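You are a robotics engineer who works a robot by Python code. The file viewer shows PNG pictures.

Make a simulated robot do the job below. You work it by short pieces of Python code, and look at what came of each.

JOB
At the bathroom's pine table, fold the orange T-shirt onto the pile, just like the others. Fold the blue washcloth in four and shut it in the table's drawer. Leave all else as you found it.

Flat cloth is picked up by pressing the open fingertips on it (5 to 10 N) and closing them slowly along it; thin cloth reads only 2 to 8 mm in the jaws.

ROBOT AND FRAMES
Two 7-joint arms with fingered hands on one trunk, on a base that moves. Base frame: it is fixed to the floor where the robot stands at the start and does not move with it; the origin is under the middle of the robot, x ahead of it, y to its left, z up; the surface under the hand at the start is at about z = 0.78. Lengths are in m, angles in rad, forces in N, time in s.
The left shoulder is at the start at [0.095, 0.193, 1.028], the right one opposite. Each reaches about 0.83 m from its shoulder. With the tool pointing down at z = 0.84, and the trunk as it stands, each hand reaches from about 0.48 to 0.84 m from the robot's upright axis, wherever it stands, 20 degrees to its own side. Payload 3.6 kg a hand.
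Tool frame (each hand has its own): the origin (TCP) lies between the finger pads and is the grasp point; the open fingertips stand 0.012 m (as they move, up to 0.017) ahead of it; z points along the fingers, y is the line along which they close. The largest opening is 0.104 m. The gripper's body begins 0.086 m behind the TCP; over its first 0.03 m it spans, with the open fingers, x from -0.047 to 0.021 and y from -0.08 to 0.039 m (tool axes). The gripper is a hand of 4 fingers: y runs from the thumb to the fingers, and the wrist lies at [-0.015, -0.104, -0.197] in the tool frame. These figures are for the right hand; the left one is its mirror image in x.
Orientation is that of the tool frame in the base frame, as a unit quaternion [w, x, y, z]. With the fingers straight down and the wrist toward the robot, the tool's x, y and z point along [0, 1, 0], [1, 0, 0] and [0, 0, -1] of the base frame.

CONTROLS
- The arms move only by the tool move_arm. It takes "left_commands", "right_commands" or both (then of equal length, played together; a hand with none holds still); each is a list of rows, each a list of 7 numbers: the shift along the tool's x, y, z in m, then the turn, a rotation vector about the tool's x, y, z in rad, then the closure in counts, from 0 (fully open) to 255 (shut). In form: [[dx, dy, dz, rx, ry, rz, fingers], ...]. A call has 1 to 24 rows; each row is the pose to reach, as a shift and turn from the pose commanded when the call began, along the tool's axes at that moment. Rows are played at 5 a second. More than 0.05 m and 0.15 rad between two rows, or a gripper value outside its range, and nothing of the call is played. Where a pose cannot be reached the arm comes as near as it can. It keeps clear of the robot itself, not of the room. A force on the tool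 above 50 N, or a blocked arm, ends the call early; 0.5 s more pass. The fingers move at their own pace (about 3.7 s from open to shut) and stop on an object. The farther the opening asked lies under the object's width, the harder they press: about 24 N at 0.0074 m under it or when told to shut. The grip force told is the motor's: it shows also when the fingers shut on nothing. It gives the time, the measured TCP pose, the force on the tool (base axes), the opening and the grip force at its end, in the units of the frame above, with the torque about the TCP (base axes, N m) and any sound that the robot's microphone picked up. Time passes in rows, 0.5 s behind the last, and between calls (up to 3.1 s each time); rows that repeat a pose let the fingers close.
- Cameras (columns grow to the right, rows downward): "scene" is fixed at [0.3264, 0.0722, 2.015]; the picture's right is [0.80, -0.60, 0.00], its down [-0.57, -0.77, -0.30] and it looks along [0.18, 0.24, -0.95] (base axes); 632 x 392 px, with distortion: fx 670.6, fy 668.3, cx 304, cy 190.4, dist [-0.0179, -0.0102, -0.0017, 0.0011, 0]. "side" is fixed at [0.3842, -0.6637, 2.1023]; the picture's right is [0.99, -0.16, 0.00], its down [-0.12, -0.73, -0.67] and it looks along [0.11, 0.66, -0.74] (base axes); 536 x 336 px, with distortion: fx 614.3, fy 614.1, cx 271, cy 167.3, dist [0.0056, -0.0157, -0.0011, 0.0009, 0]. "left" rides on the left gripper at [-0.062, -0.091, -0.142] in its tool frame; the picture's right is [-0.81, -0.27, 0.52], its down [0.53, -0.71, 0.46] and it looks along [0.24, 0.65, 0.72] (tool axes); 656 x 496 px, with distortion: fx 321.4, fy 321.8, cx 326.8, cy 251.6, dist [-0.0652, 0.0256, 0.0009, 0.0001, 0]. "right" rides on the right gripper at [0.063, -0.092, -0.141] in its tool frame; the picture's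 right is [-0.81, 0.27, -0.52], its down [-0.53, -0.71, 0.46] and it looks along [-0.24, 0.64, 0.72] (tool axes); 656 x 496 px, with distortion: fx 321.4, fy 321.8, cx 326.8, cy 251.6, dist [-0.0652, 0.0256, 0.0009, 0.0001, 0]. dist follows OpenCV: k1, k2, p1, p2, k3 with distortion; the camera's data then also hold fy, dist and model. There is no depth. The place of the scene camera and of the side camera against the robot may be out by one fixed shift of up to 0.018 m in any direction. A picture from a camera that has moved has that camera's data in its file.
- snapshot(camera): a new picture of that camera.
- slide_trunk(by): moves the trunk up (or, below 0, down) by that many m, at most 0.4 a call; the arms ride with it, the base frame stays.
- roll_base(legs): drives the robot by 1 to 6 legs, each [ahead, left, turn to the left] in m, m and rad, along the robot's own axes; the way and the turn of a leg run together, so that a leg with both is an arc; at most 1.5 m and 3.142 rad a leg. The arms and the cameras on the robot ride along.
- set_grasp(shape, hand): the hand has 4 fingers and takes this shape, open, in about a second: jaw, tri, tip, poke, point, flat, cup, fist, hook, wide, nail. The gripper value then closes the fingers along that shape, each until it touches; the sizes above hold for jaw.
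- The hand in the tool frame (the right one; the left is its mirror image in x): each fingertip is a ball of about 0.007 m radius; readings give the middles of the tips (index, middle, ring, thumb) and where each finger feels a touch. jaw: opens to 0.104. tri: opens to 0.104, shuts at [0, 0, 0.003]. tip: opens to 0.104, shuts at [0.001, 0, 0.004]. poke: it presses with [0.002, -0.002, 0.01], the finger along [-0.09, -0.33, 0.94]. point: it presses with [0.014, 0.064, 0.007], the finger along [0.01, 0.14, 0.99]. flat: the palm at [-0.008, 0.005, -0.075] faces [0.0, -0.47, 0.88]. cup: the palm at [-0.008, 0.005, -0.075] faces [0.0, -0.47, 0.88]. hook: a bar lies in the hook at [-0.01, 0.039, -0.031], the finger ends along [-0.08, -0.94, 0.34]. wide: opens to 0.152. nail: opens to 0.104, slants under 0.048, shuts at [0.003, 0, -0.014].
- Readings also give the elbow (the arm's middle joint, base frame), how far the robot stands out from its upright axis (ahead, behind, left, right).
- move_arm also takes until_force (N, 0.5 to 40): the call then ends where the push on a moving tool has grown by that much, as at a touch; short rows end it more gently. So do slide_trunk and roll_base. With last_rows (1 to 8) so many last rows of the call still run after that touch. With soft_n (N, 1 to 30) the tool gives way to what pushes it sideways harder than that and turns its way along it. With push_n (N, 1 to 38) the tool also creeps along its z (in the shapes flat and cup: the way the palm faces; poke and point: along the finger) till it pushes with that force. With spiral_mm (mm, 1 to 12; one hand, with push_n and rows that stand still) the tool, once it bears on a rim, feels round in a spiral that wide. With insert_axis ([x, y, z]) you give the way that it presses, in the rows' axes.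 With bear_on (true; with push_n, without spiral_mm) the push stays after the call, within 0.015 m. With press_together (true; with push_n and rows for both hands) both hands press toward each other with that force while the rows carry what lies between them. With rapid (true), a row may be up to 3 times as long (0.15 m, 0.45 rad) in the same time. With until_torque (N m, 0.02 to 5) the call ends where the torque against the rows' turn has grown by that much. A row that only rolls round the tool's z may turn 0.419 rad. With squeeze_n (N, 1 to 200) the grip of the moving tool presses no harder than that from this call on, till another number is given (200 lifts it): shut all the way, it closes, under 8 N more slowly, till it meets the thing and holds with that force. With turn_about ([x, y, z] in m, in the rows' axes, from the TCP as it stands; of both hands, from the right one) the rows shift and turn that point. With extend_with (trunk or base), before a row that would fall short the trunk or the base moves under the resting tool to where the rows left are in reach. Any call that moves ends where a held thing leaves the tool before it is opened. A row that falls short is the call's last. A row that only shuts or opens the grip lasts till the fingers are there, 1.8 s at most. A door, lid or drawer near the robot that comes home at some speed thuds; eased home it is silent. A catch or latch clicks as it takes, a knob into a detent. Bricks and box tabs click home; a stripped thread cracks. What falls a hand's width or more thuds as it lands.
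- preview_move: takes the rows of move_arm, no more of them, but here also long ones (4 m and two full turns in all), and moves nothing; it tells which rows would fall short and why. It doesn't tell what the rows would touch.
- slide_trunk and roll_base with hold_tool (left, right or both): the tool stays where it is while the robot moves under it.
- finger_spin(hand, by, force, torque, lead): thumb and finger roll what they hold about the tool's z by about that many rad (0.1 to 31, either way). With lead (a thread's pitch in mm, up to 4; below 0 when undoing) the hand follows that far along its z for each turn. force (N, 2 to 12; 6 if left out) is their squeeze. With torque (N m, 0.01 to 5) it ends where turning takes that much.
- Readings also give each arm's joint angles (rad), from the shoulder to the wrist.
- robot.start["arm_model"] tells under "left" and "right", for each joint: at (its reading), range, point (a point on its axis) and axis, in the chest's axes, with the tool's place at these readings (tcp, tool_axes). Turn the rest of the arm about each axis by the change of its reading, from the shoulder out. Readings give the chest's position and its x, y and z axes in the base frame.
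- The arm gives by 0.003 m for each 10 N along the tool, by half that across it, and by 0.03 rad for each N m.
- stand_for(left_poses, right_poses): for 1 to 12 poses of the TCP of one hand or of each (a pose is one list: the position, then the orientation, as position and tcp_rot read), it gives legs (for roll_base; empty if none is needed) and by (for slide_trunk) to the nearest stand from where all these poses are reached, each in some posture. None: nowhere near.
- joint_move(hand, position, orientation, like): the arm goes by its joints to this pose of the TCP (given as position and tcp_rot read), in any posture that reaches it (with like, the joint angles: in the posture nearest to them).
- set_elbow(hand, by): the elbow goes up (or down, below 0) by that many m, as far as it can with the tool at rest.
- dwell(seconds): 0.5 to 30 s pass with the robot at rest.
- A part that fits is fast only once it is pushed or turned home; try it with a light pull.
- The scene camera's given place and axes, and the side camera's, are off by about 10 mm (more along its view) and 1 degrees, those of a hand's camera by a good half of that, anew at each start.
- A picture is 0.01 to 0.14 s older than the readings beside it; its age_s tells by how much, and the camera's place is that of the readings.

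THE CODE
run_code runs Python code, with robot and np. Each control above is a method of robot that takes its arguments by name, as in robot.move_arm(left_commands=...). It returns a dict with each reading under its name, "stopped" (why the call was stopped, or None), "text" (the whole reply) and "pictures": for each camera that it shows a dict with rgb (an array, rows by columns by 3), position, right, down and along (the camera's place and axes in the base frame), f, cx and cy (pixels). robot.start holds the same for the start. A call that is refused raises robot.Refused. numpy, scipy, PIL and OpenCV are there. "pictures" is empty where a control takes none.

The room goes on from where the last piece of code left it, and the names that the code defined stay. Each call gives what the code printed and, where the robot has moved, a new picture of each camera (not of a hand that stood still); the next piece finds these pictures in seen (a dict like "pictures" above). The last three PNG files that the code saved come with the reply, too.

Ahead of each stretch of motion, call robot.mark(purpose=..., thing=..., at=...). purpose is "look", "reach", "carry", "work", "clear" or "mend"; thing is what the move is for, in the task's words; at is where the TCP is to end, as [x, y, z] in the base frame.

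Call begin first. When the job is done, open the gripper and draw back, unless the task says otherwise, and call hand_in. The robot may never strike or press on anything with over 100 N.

Request:
begin()

```text
The code runs in /workdir/runs/start0.
time_s: 0.0
left_position: [0.3694, 0.4473, 0.9494]
left_tcp_rot: [-0.001, 0.707, 0.707, -0.001]
left_force: [0.0, 0.0, 0.0]
left_ft_torque: [0.0, 0.0, 0.0]
left_finger_gap: 0.1037
left_grip_force: 0.1
left_shape: jaw
left_fingertips: [[-0.0064, 0.057, 0.0029], [0.0107, 0.059, 0.0031], [0.0278, 0.0596, 0.0], [0.0003, -0.0593, 0.0016]]
left_joint angles: [0.248, 1.175, 1.168, 2.138, 1.454, -1.761, 0.202]
left_elbow: [0.069, 0.491, 0.936]
right_position: [0.4741, 0.0233, 0.9863]
right_tcp_rot: [0.0, 0.707, 0.707, 0.0]
right_force: [0.0, 0.0, 0.0]
right_ft_torque: [0.0, 0.0, 0.0]
right_finger_gap: 0.1037
right_grip_force: 0.0
right_shape: jaw
right_fingertips: [[0.0065, 0.0585, 0.0032], [-0.0109, 0.059, 0.0041], [-0.0281, 0.059, 0.0001], [0.0001, -0.0585, 0.0017]]
right_joint angles: [2.613, 0.374, -1.457, 1.998, 1.377, -1.684, 1.602]
right_elbow: [0.37, -0.279, 1.15]
trunk travel left (down, up): [-0.256, 0.28]
robot x, y, heading: [-0.0025, 0.0003, -0.003]
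stands out: [0.55, 0.29, 0.56, 0.34]
chest position: [0.0787, -0.0, 1.0401]
chest axes: [[0.8043, 0.0, -0.5942], [0.0, 1.0, 0.0], [0.5942, 0.0, 0.8043]]
at 0 s; pictures: scene, right, left, side
```

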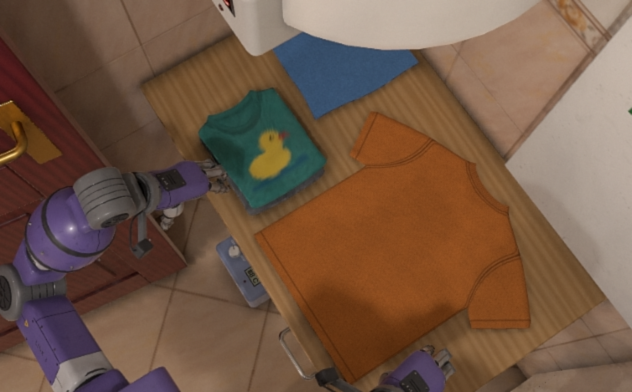

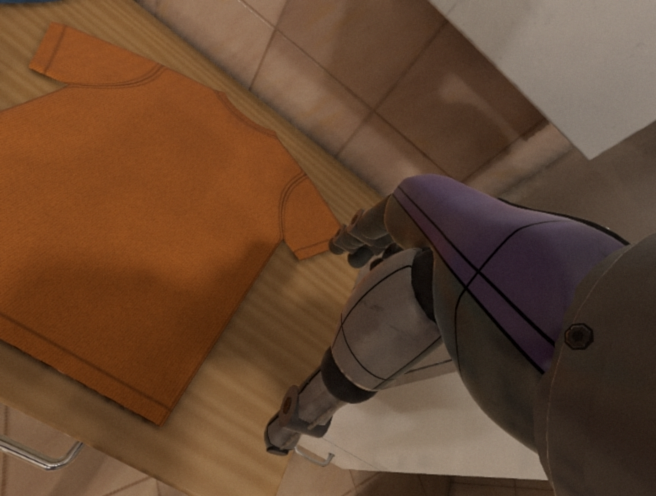

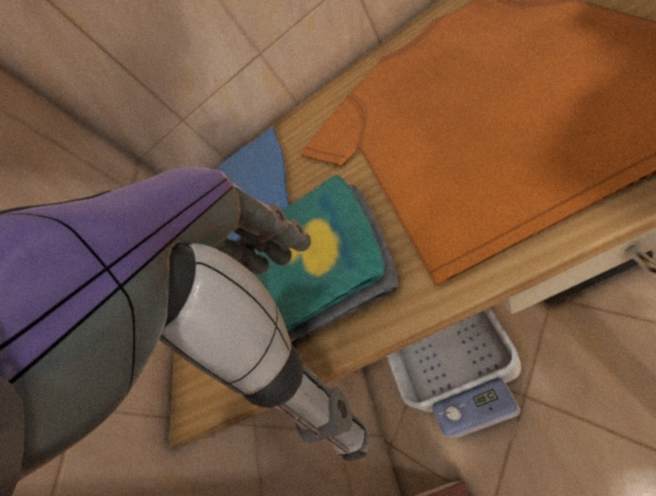

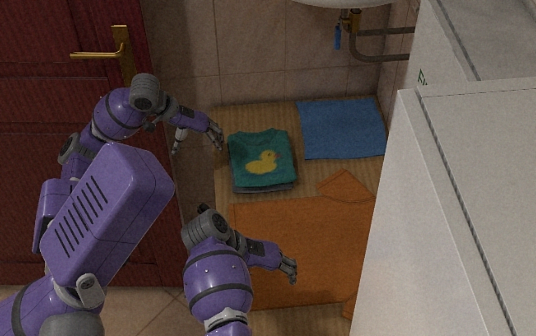

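```python
import numpy as np, cv2, os
from PIL import Image
S=robot.start
print(S.keys())
for k,v in S['pictures'].items():
    print(k,{a:(b if a!='rgb' else b.shape) for a,b in v.items()})
print(S['arm_model'])
print(os.getcwd(), os.listdir('.'))
def up(p,name,s=2.5,box=None):
    im=p['rgb'] if isinstance(p,dict) else p
    if box: im=im[box[1]:box[3],box[0]:box[2]]
    im=cv2.resize(im,None,fx=s,fy=s,interpolation=cv2.INTER_CUBIC)
    Image.fromarray(im).save(name)
up(S['pictures']['scene'],'a.png',2.5)
up(S['pictures']['side'],'b.png',3)
up(S['pictures']['left'],'c.png',2)
```

```text
dict_keys(['stopped', 'text', 'time_s', 'left_position', 'left_tcp_rot', 'left_force', 'left_ft_torque', 'left_finger_gap', 'left_grip_force', 'left_shape', 'left_fingertips', 'left_joint angles', 'left_elbow', 'right_position', 'right_tcp_rot', 'right_force', 'right_ft_torque', 'right_finger_gap', 'right_grip_force', 'right_shape', 'right_fingertips', 'right_joint angles', 'right_elbow', 'trunk travel left (down, up)', 'robot x, y, heading', 'stands out', 'chest position', 'chest axes', 'pictures', 'arm_model'])
scene {'position': array([0.3264, 0.0722, 2.015 ]), 'right': array([ 0.8032, -0.5957,  0.    ]), 'down': array([-0.5674, -0.7651, -0.3046]), 'along': array([ 0.1815,  0.2447, -0.9525]), 'f': 670.6, 'cx': 304.0, 'cy': 190.4, 'fy': 668.3, 'dist': array([-0.0179, -0.0102, -0.0017,  0.0011,  0.    ]), 'model': 'radial', 'age_s': 0.053, 'rgb': (392, 632, 3)}
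right {'position': array([0.3831, 0.0862, 1.126 ]), 'right': array([ 0.2748, -0.8104,  0.5175]), 'down': array([-0.7127, -0.5329, -0.4561]), 'along': array([ 0.6454, -0.2434, -0.7241]), 'f': 321.4, 'cx': 326.8, 'cy': 251.6, 'fy': 321.8, 'dist': array([-0.0652,  0.0256,  0.0009,  0.0001,  0.    ]), 'model': 'radial', 'age_s': 0.037, 'rgb': (496, 656, 3)}
left {'position': array([0.2792, 0.3845, 1.0924]), 'right': array([-0.2744, -0.8104, -0.5176]), 'down': array([-0.7137,  0.5324, -0.455 ]), 'along': array([ 0.6444,  0.2446, -0.7245]), 'f': 321.4, 'cx': 326.8, 'cy': 251.6, 'fy': 321.8, 'dist': array([-0.0652,  0.0256,  0.0009,  0.0001,  0.    ]), 'model': 'radial', 'age_s': 0.022, 'rgb': (496, 656, 3)}
side {'position': array([ 0.3842, -0.6637,  2.1023]), 'right': array([ 0.9864, -0.1641,  0.    ]), 'down': array([-0.1222, -0.7347, -0.6673]), 'along': array([ 0.1095,  0.6582, -0.7448]), 'f': 614.3, 'cx': 271.0, 'cy': 167.3, 'fy': 614.1, 'dist': array([ 0.0056, -0.0157, -0.0011,  0.0009,  0.    ]), 'model': 'radial', 'age_s': 0.023, 'rgb': (336, 536, 3)}
{'left': {'at': [0.24836, 1.17513, 1.16763, 2.1389, 1.45421, -1.76086, 0.20246], 'range': [[-1.15192, 2.96706], [-0.40143, 2.56563], [-2.56563, 2.56563], [0.03491, 2.51327], [-2.86234, 2.86234], [-2.00713, 2.00713], [-3.00197, 3.00197]], 'point': [[0.02, 0.1246, 0.0], [0.02, 0.1926, 0.0], [0.0289, 0.279, -0.035], [0.0546, 0.4908, -0.0898], [0.0682, 0.5009, 0.0054], [0.0866, 0.4622, 0.1965], [0.1393, 0.4622, 0.1808]], 'axis': [[0.0, -1.0, 0.0], [0.9693, 0.0, 0.2458], [-0.0947, -0.9228, 0.3736], [0.9806, -0.1512, -0.1248], [-0.0938, 0.1976, -0.9758], [-0.057, -0.9796, -0.1929], [-0.9584, -0.0004, 0.2856]], 'slides': [False, False, False, False, False, False, False], 'tcp': [0.2877, 0.4473, 0.0997], 'tool_axes': [[-0.0004, 1.0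, 0.0003], [0.8048, 0.0001, 0.5935], [0.5935, 0.0005, -0.8048]]}, 'right': {'at': [2.61328, 0.3728, -1.45822, 1.9984, 1.37672, -1.68372, 1.60221], 'range': [[-1.15192, 2.96706], [-0.40143, 2.56563], [-2.56563, 2.56563], [0.03491, 2.51327], [-2.86234, 2.86234], [-2.00713, 2.00713], [-3.00197, 3.00197]], 'point': [[0.02, -0.1246, 0.0], [0.02, -0.1926, 0.0], [0.0639, -0.2267, 0.0753], [0.169, -0.2793, 0.2617], [0.1717, -0.1862, 0.2878], [0.1488, 0.0083, 0.2882], [0.2015, 0.0083, 0.2726]], 'axis': [[0.0, -1.0, 0.0], [0.8637, 0.0, -0.5041], [0.4694, -0.3642, 0.8043], [-0.8788, -0.1046, 0.4655], [-0.1169, 0.9931, 0.0024], [0.2845, 0.0311, 0.9582], [0.9586, 0.0001, -0.2846]], 'slides': [False, False, False, False, False, False, False], 'tcp': [0.35, 0.0233, 0.1917], 'tool_axes': [[0.0, 1.0, 0.0003], [0.8042, -0.0002, 0.5943], [0.5943, 0.0002, -0.8042]]}}
/workdir/runs/start0 ['now.json', '.link', '.new', '.mark', '.shown', 'printed.txt', 'pics']
at 0 s; pictures: a.png, b.png, c.png
```

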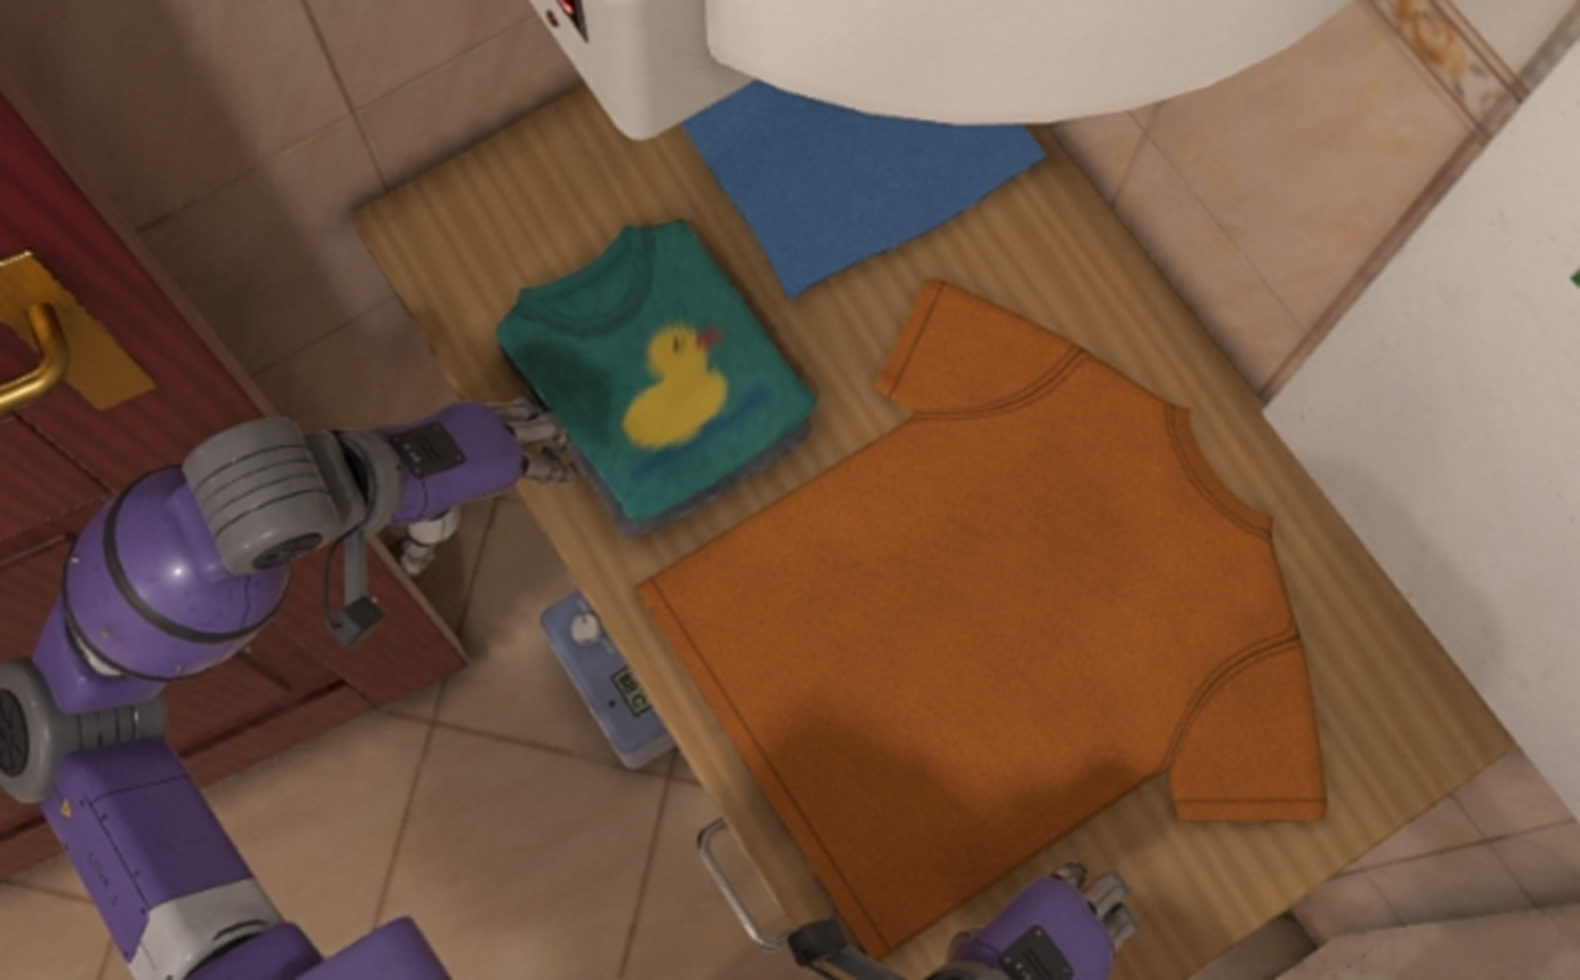

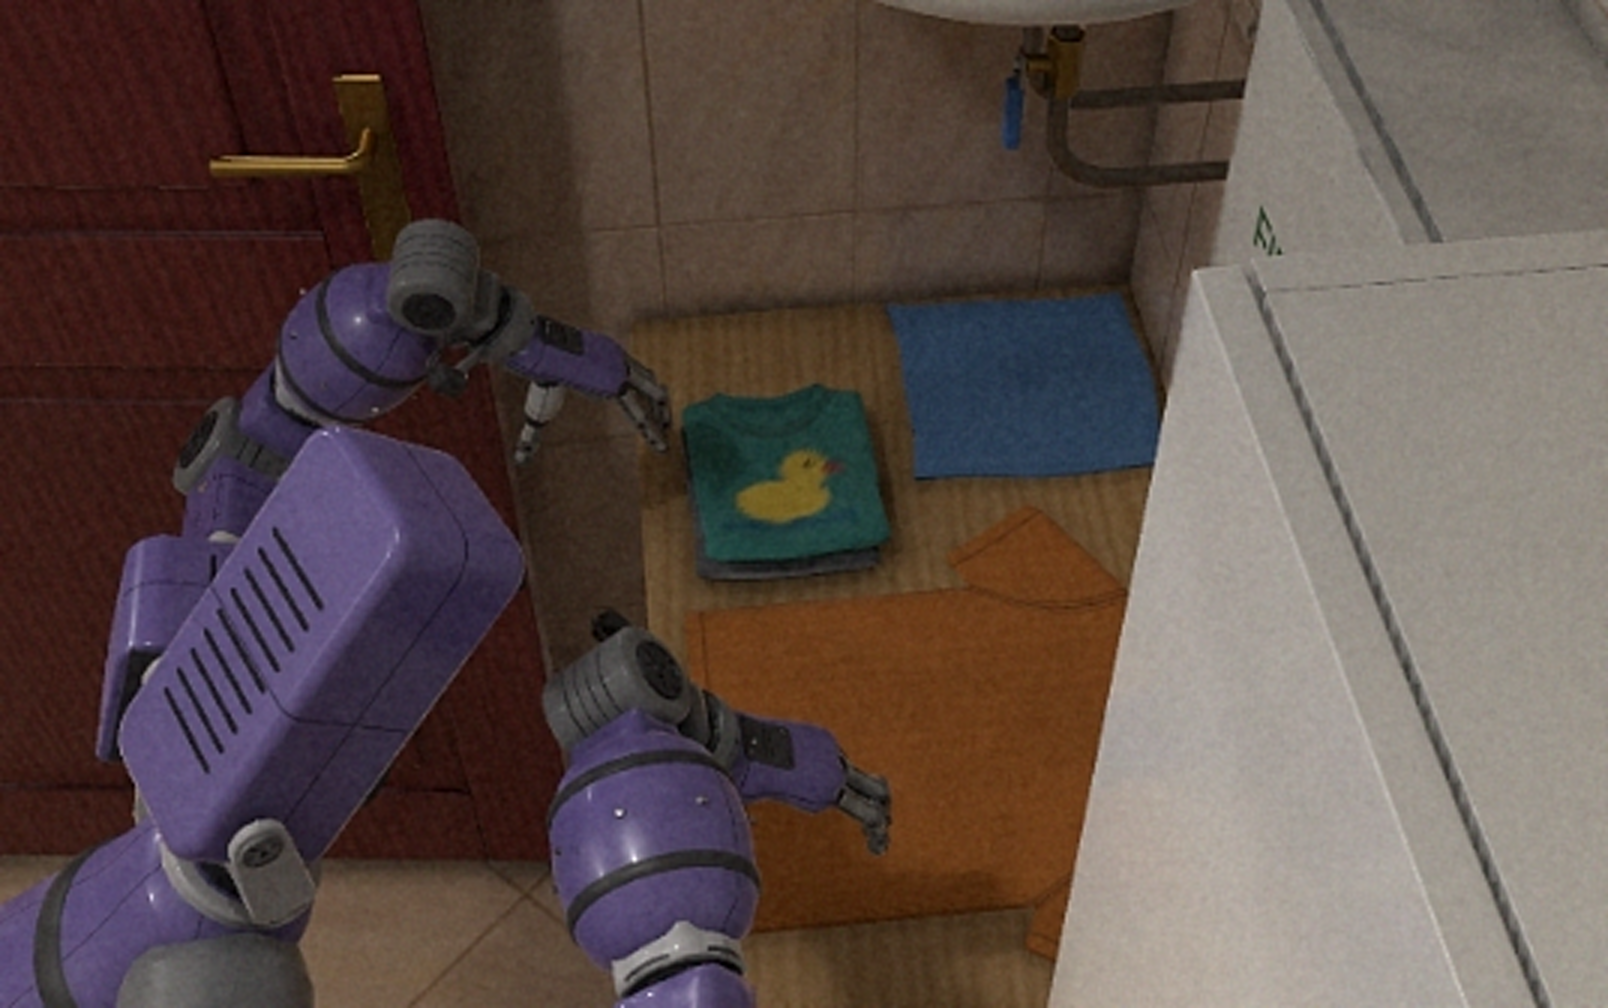

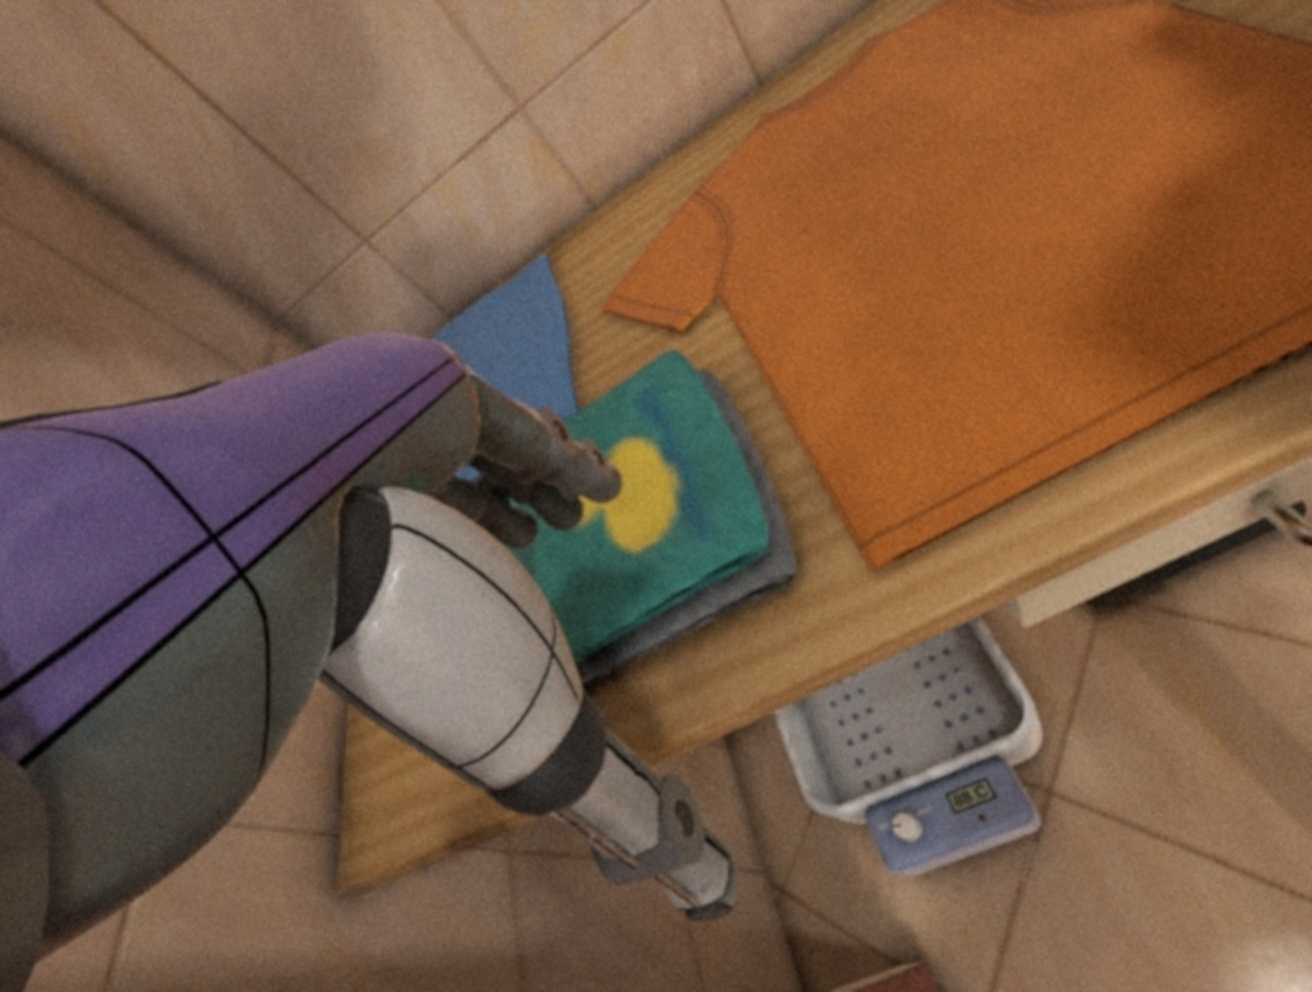

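```python
from scipy.spatial.transform import Rotation as Rot
def camR(p): return np.array([p['right'],p['down'],p['along']],float)
def K(p): return np.array([[p['f'],0,p['cx']],[0,p.get('fy',p['f']),p['cy']],[0,0,1.]])
def proj(p,X):
    X=np.asarray(X,float); sh=X.shape[:-1]
    c=(X.reshape(-1,3)-p['position'])@camR(p).T
    z=c[:,2]; x=c[:,0]/z; y=c[:,1]/z
    k1,k2,p1,p2,k3=p['dist']; r2=x*x+y*y
    f=1+k1*r2+k2*r2**2+k3*r2**3
    xd=x*f+2*p1*x*y+p2*(r2+2*x*x); yd=y*f+p1*(r2+2*y*y)+2*p2*x*y
    u=np.stack([p['f']*xd+p['cx'],p['fy']*yd+p['cy']],-1)
    u[(z<0.01)|(r2>2.5)]=-1e4
    return u.reshape(*sh,2)
def ray(p,u):
    n=cv2.undistortPoints(np.array(u,float).reshape(-1,1,2),K(p),np.array(p['dist'],float)).reshape(-1,2)
    d=np.c_[n,np.ones(len(n))]@camR(p)
    return d/np.linalg.norm(d,axis=1,keepdims=True)
def onz(p,u,z=0.78):
    d=ray(p,u); t=(z-p['position'][2])/d[:,2]
    return p['position']+d*t[:,None]
def tri(*obs):
    A=np.zeros((3,3));b=np.zeros(3)
    for p,u in obs:
        d=ray(p,u)[0];M=np.eye(3)-np.outer(d,d);A+=M;b+=M@p['position']
    X=np.linalg.solve(A,b)
    return X,[np.round(proj(p,X)-u,1) for p,u in obs]
def ortho(p,z=0.78,xr=(0.2,1.1),yr=(-0.3,0.95),s=1000,grid=True):
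    # picture: up = +x, left = +y
    xs=np.arange(xr[1],xr[0],-1/s); ys=np.arange(yr[1],yr[0],-1/s)
    Y,X=np.meshgrid(ys,xs)
    u=proj(p,np.stack([X,Y,np.full_like(X,z)],-1)).astype(np.float32)
    im=cv2.remap(p['rgb'],u[...,0],u[...,1],cv2.INTER_CUBIC)
    im=np.ascontiguousarray(im)
    if grid:
        ov=im.copy()
        for x in np.arange(np.ceil(xr[0]*20)/20,xr[1],0.05):
            r=int(round((xr[1]-x)*s)); cv2.line(ov,(0,r),(im.shape[1],r),(255,255,255),1)
        for y in np.arange(np.ceil(yr[0]*20)/20,yr[1],0.05):
            c=int(round((yr[1]-y)*s)); cv2.line(ov,(c,0),(c,im.shape[0]),(255,255,255),1)
        im=cv2.addWeighted(ov,0.22,im,0.78,0)
        for x in np.arange(np.ceil(xr[0]*20)/20,xr[1],0.05):
            r=int(round((xr[1]-x)*s)); cv2.putText(im,'%.2f'%x,(2,r-2),0,0.4,(255,255,0),1)
        for y in np.arange(np.ceil(yr[0]*20)/20,yr[1],0.05):
            c=int(round((yr[1]-y)*s)); cv2.putText(im,'%.2f'%y,(c+2,12),0,0.4,(255,255,0),1)
    return im
def sv(im,name): Image.fromarray(im).save(name)
P0=S['pictures']
sv(ortho(P0['scene']),'a.png'); sv(ortho(P0['side']),'b.png')
a=ortho(P0['left']);b=ortho(P0['right'])
a[:,700:]=b[:,700:]
sv(a,'c.png')
```

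```text
at 0 s; pictures: a.png, b.png, c.png
```

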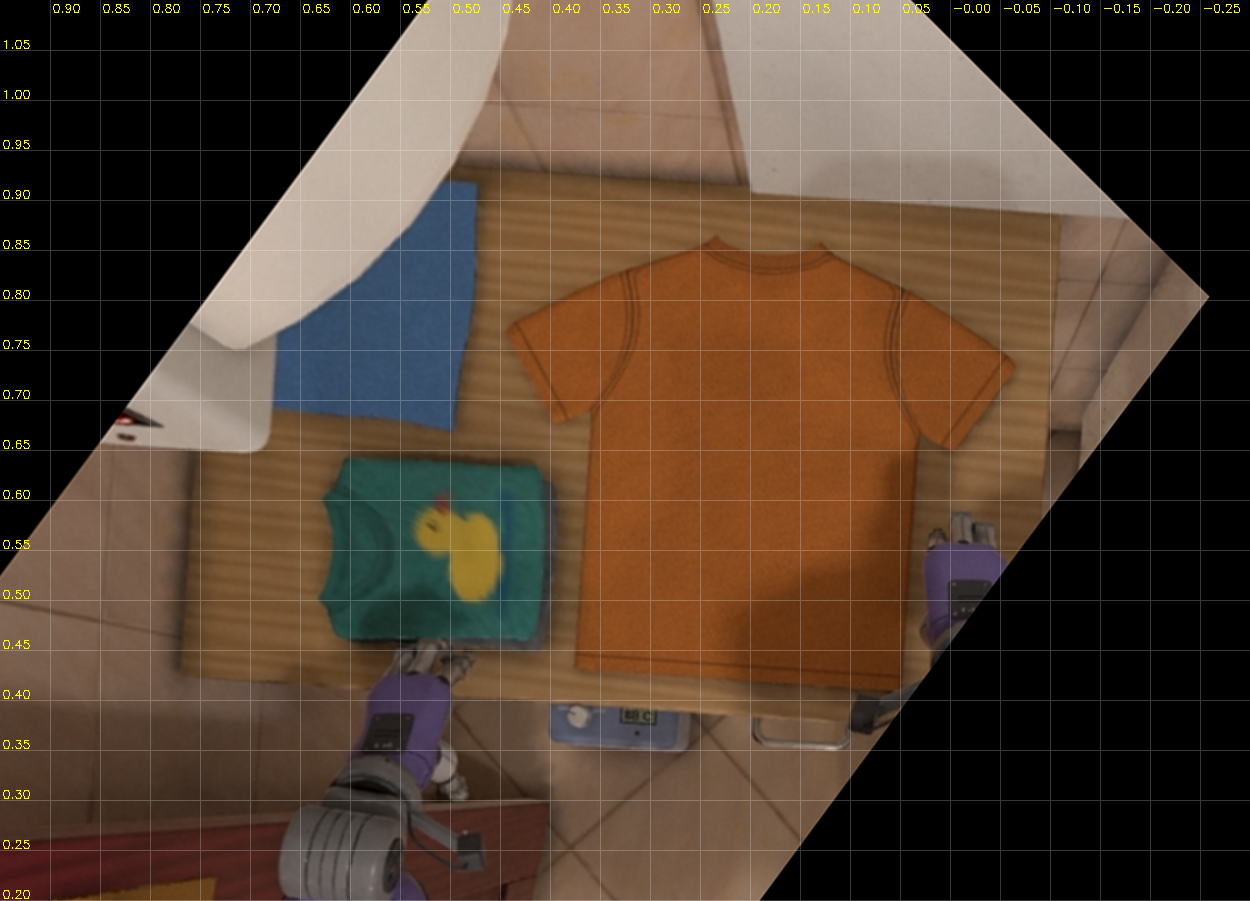

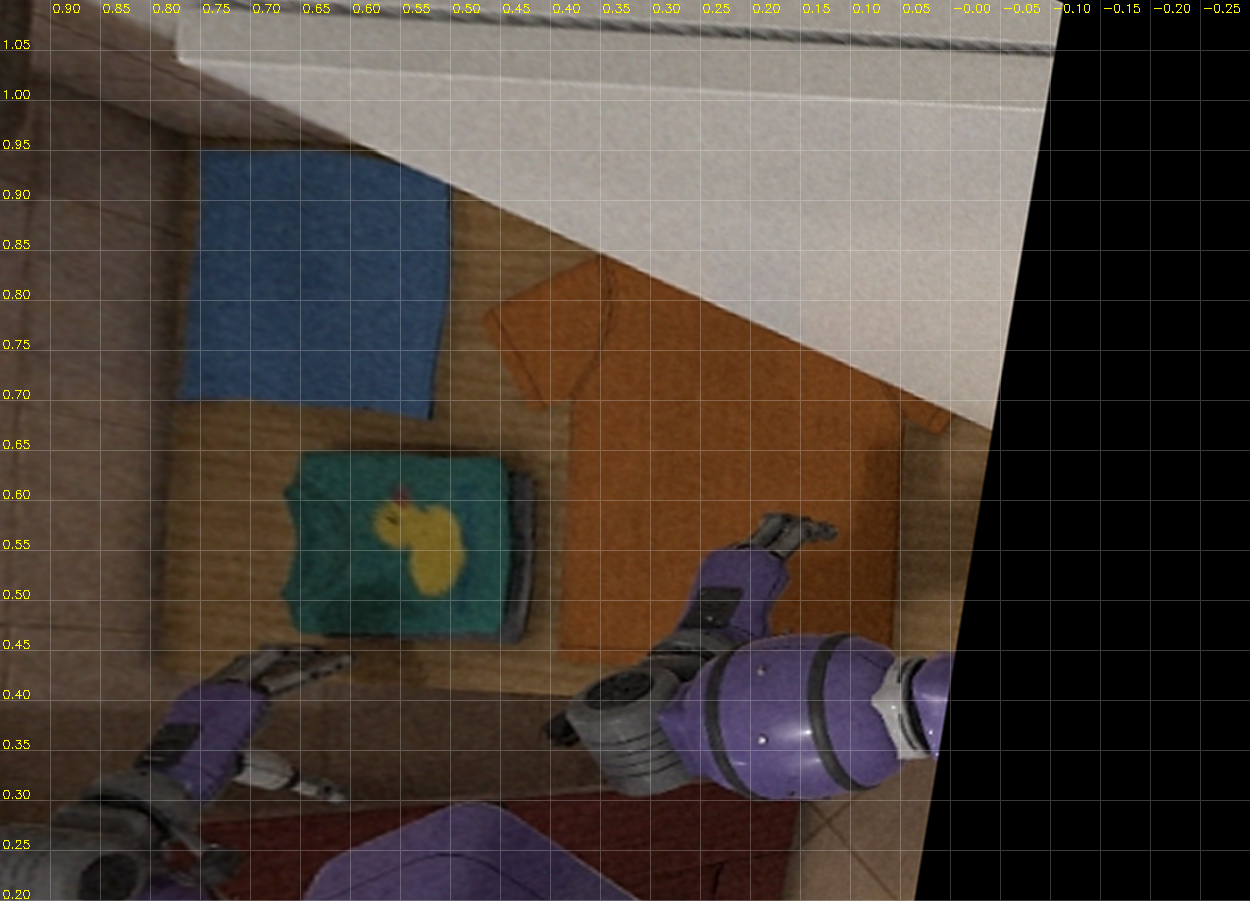

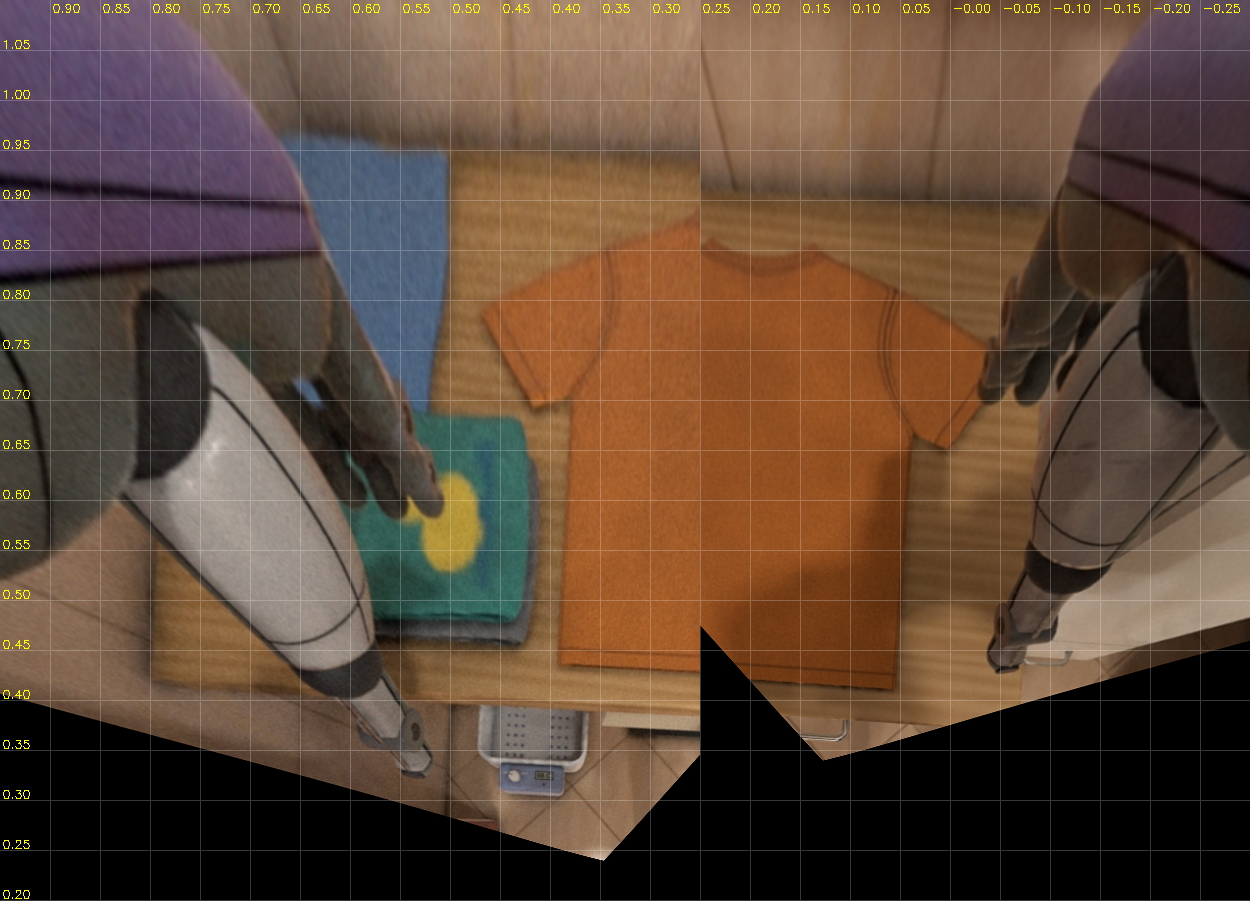

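```python
import time
def snap(cam,n=1):
    ims=[]
    for i in range(n):
        r=robot.snapshot(camera=cam); p=r['pictures'][cam]; ims.append(p['rgb'].astype(float))
    if n>1: print(cam,'diff',np.abs(ims[0]-ims[1]).mean(), r.get('time_s'))
    p=dict(p); p['rgb']=np.clip(np.mean(ims,0),0,255).astype(np.uint8); return p
A0={c:snap(c,4) for c in ['scene','side','left','right']}
def gam(im,g=0.65): return (255*(im/255.)**g).astype(np.uint8)
up(gam(A0['side']['rgb']),'a.png',9,(205,85,400,215))
up(gam(A0['left']['rgb']),'b.png',7,(250,140,450,360))
up(gam(A0['scene']['rgb']),'c.png',8,(185,70,345,230))
```

```text
scene diff 0.8387354150520968 None
side diff 3.006159677801469 None
left diff 4.649088029438762 None
right diff 2.020153094676108 None
at 0 s; pictures: a.png, b.png, c.png
```

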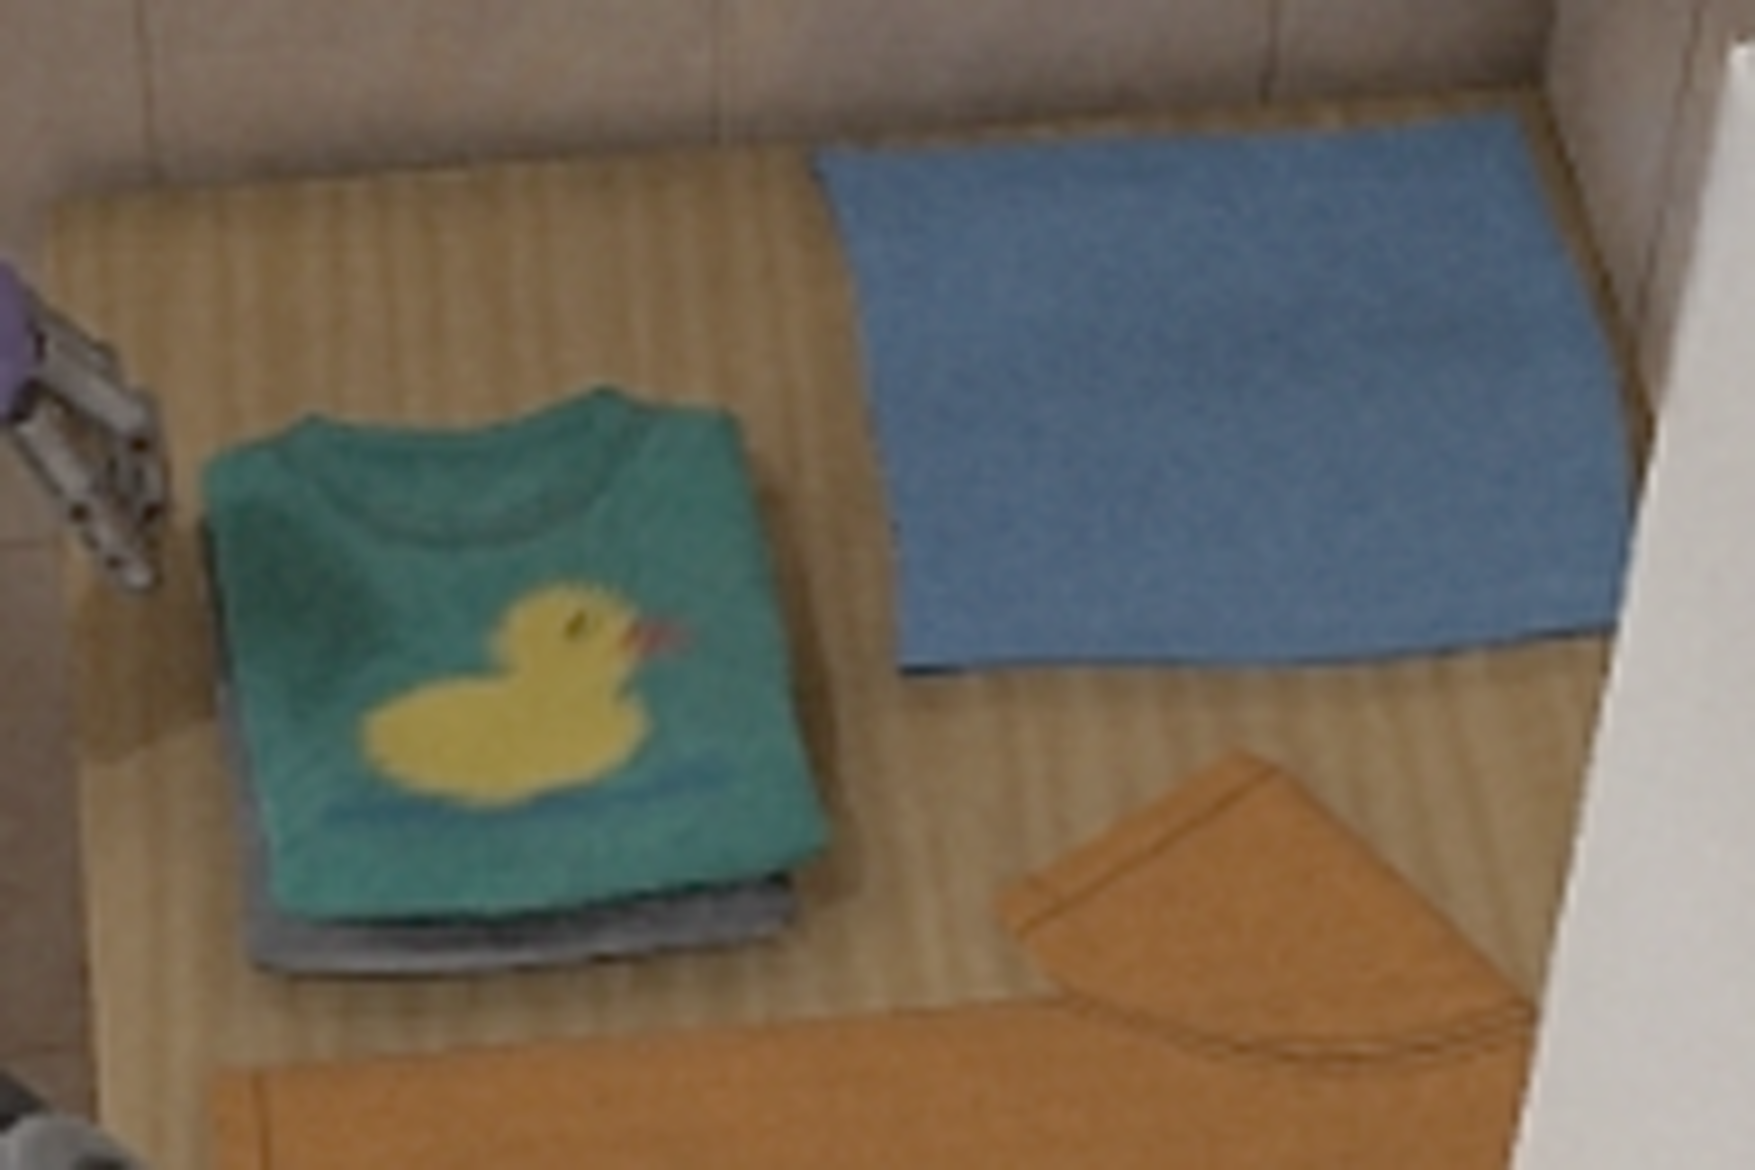

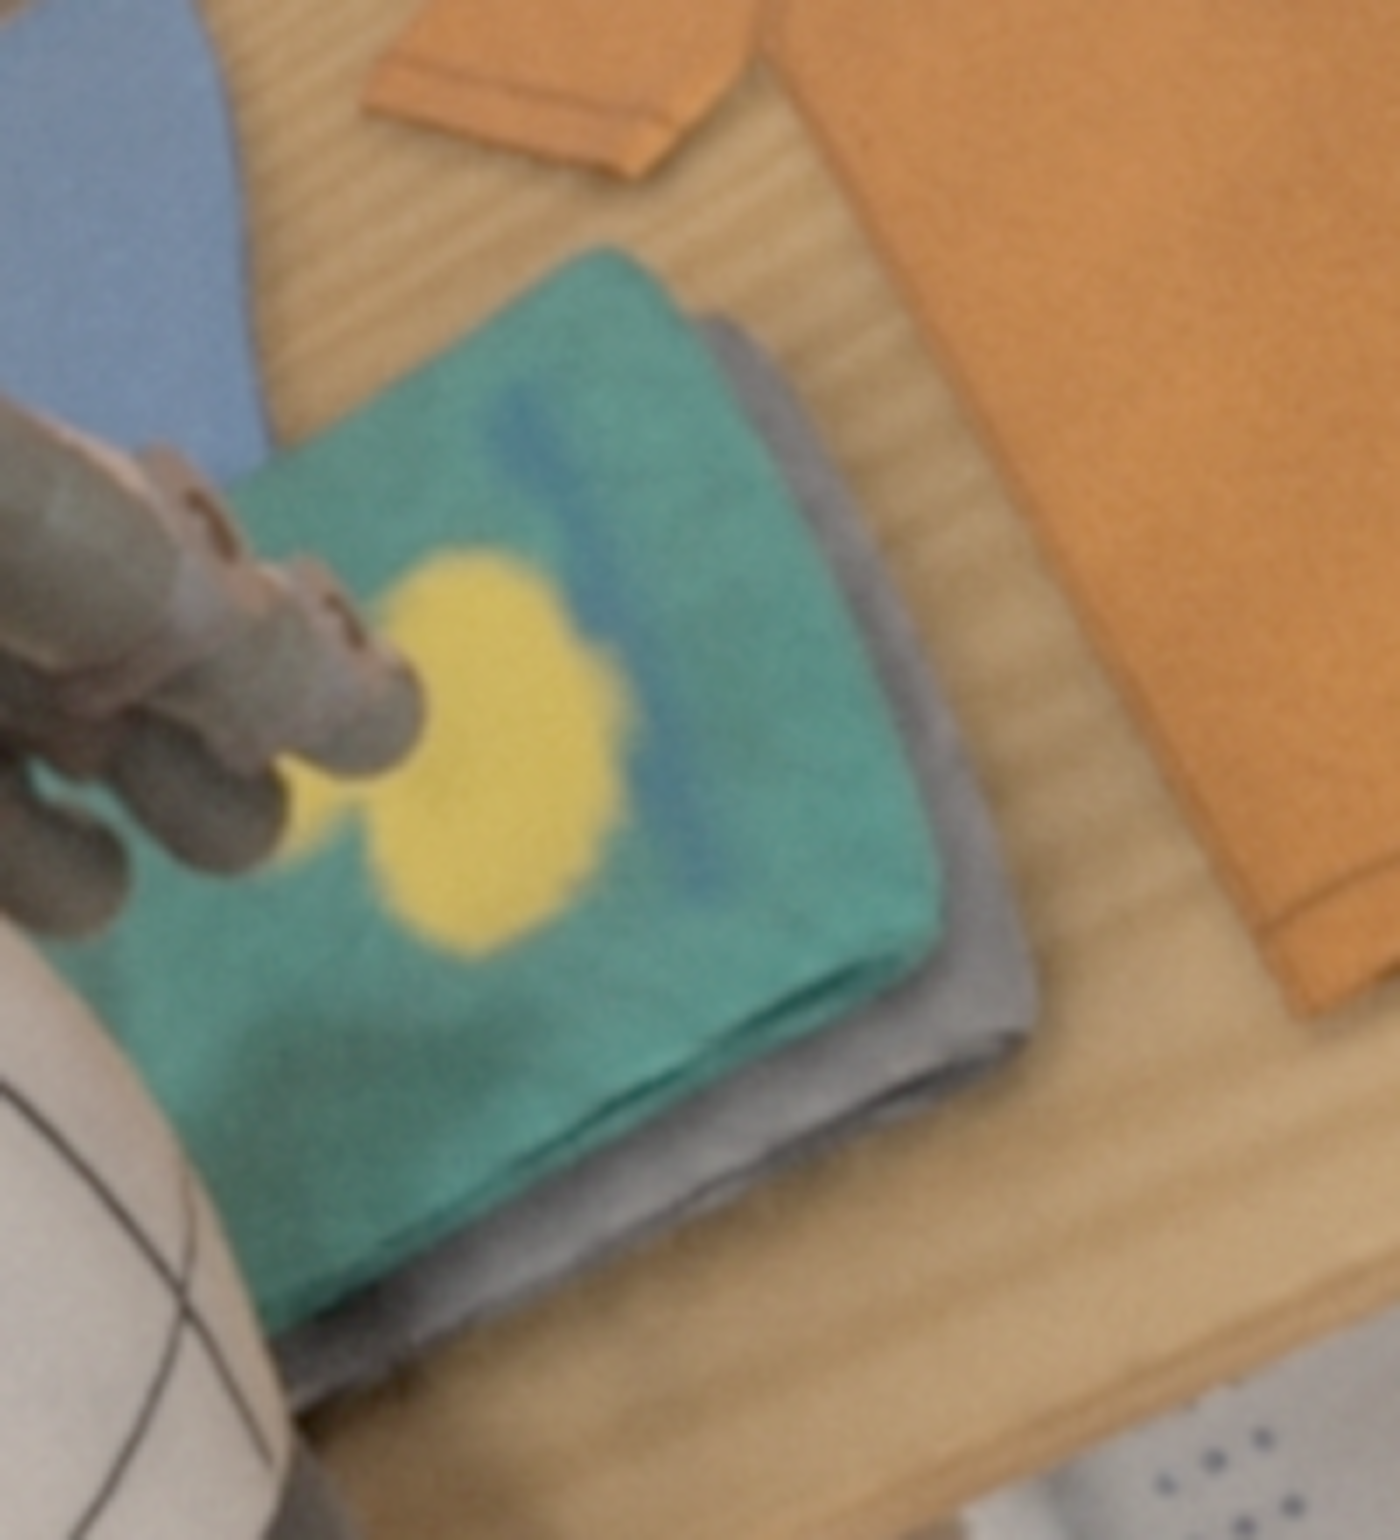

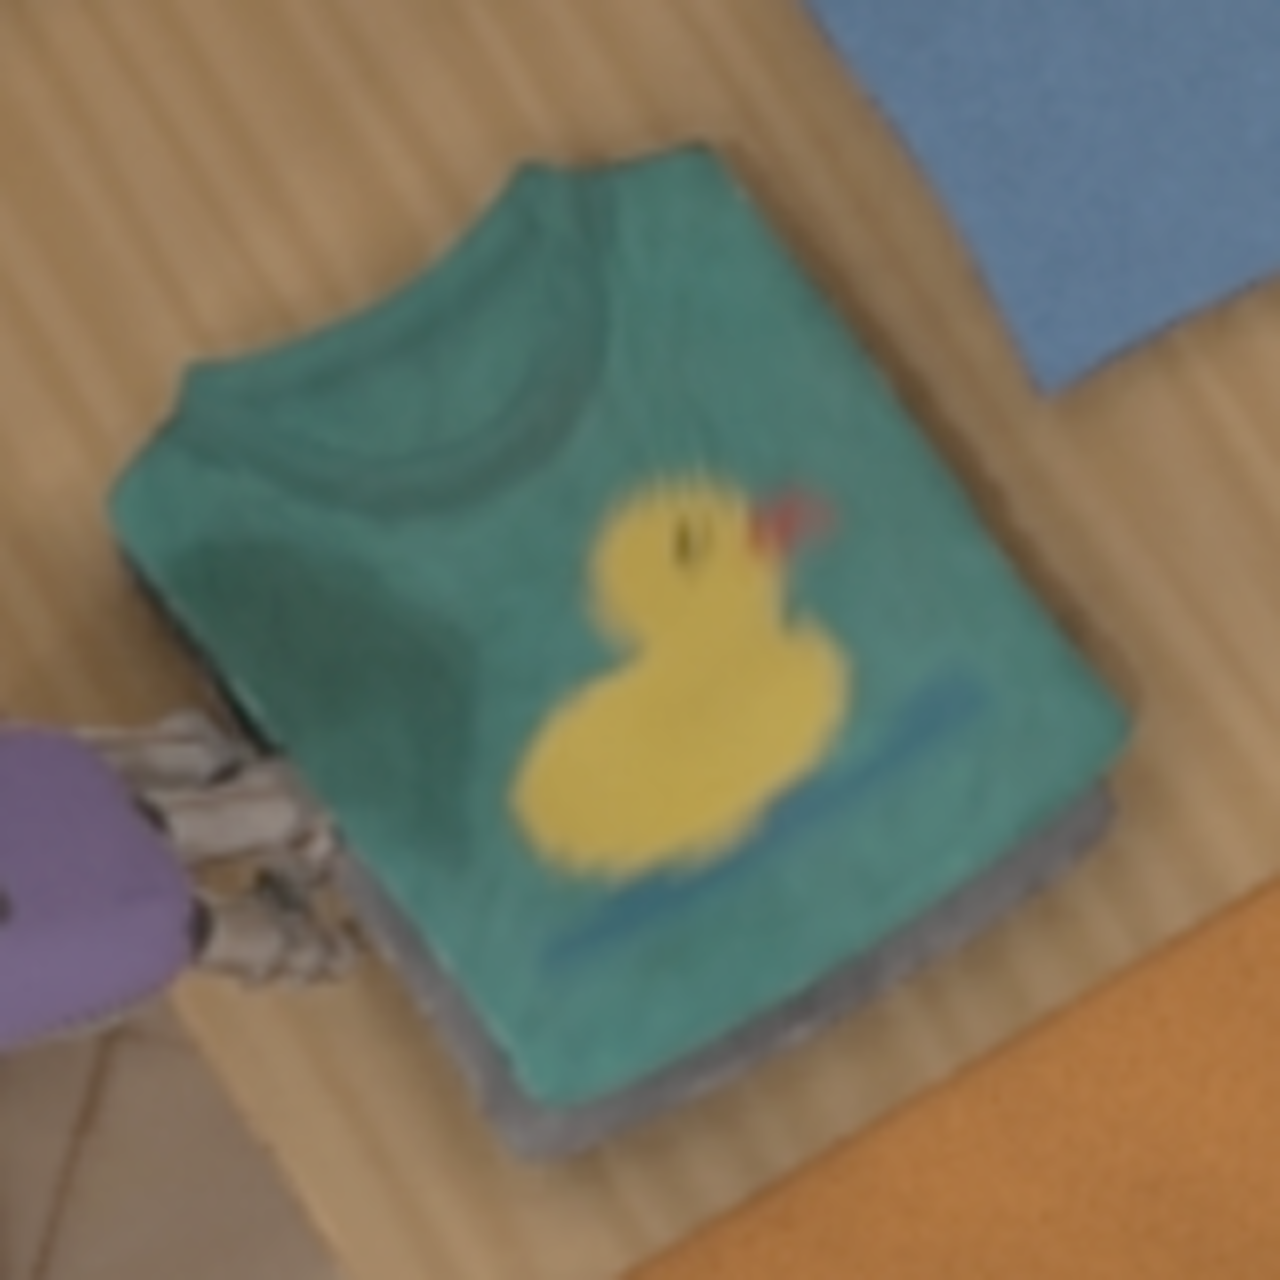

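```python
def tips(r,h):
    R=Rot.from_quat(np.roll(r[h+'_tcp_rot'],-1)).as_matrix()
    return np.array(r[h+'_position'])+np.array(r[h+'_fingertips'])@R.T
def draw(p,pts,name,s=3,box=None,g=0.75):
    im=gam(p['rgb'],g); x0=y0=0
    if box: im=im[box[1]:box[3],box[0]:box[2]]; x0,y0=box[:2]
    im=cv2.resize(im,None,fx=s,fy=s,interpolation=cv2.INTER_CUBIC)
    if len(pts):
      for u in proj(p,np.array(pts)):
        c=(int((u[0]-x0+.5)*s),int((u[1]-y0+.5)*s)); cv2.circle(im,c,4,(0,255,0),1)
    sv(im,name)
T=np.r_[tips(S,'left'),tips(S,'right')]
draw(A0['right'],T[4:],'a.png',2)
draw(A0['scene'],T,'b.png',5,(140,140,480,392))
draw(A0['side'],T,'c.png',7,(150,110,320,300))
```

```text
at 0 s; pictures: a.png, b.png, c.png
```

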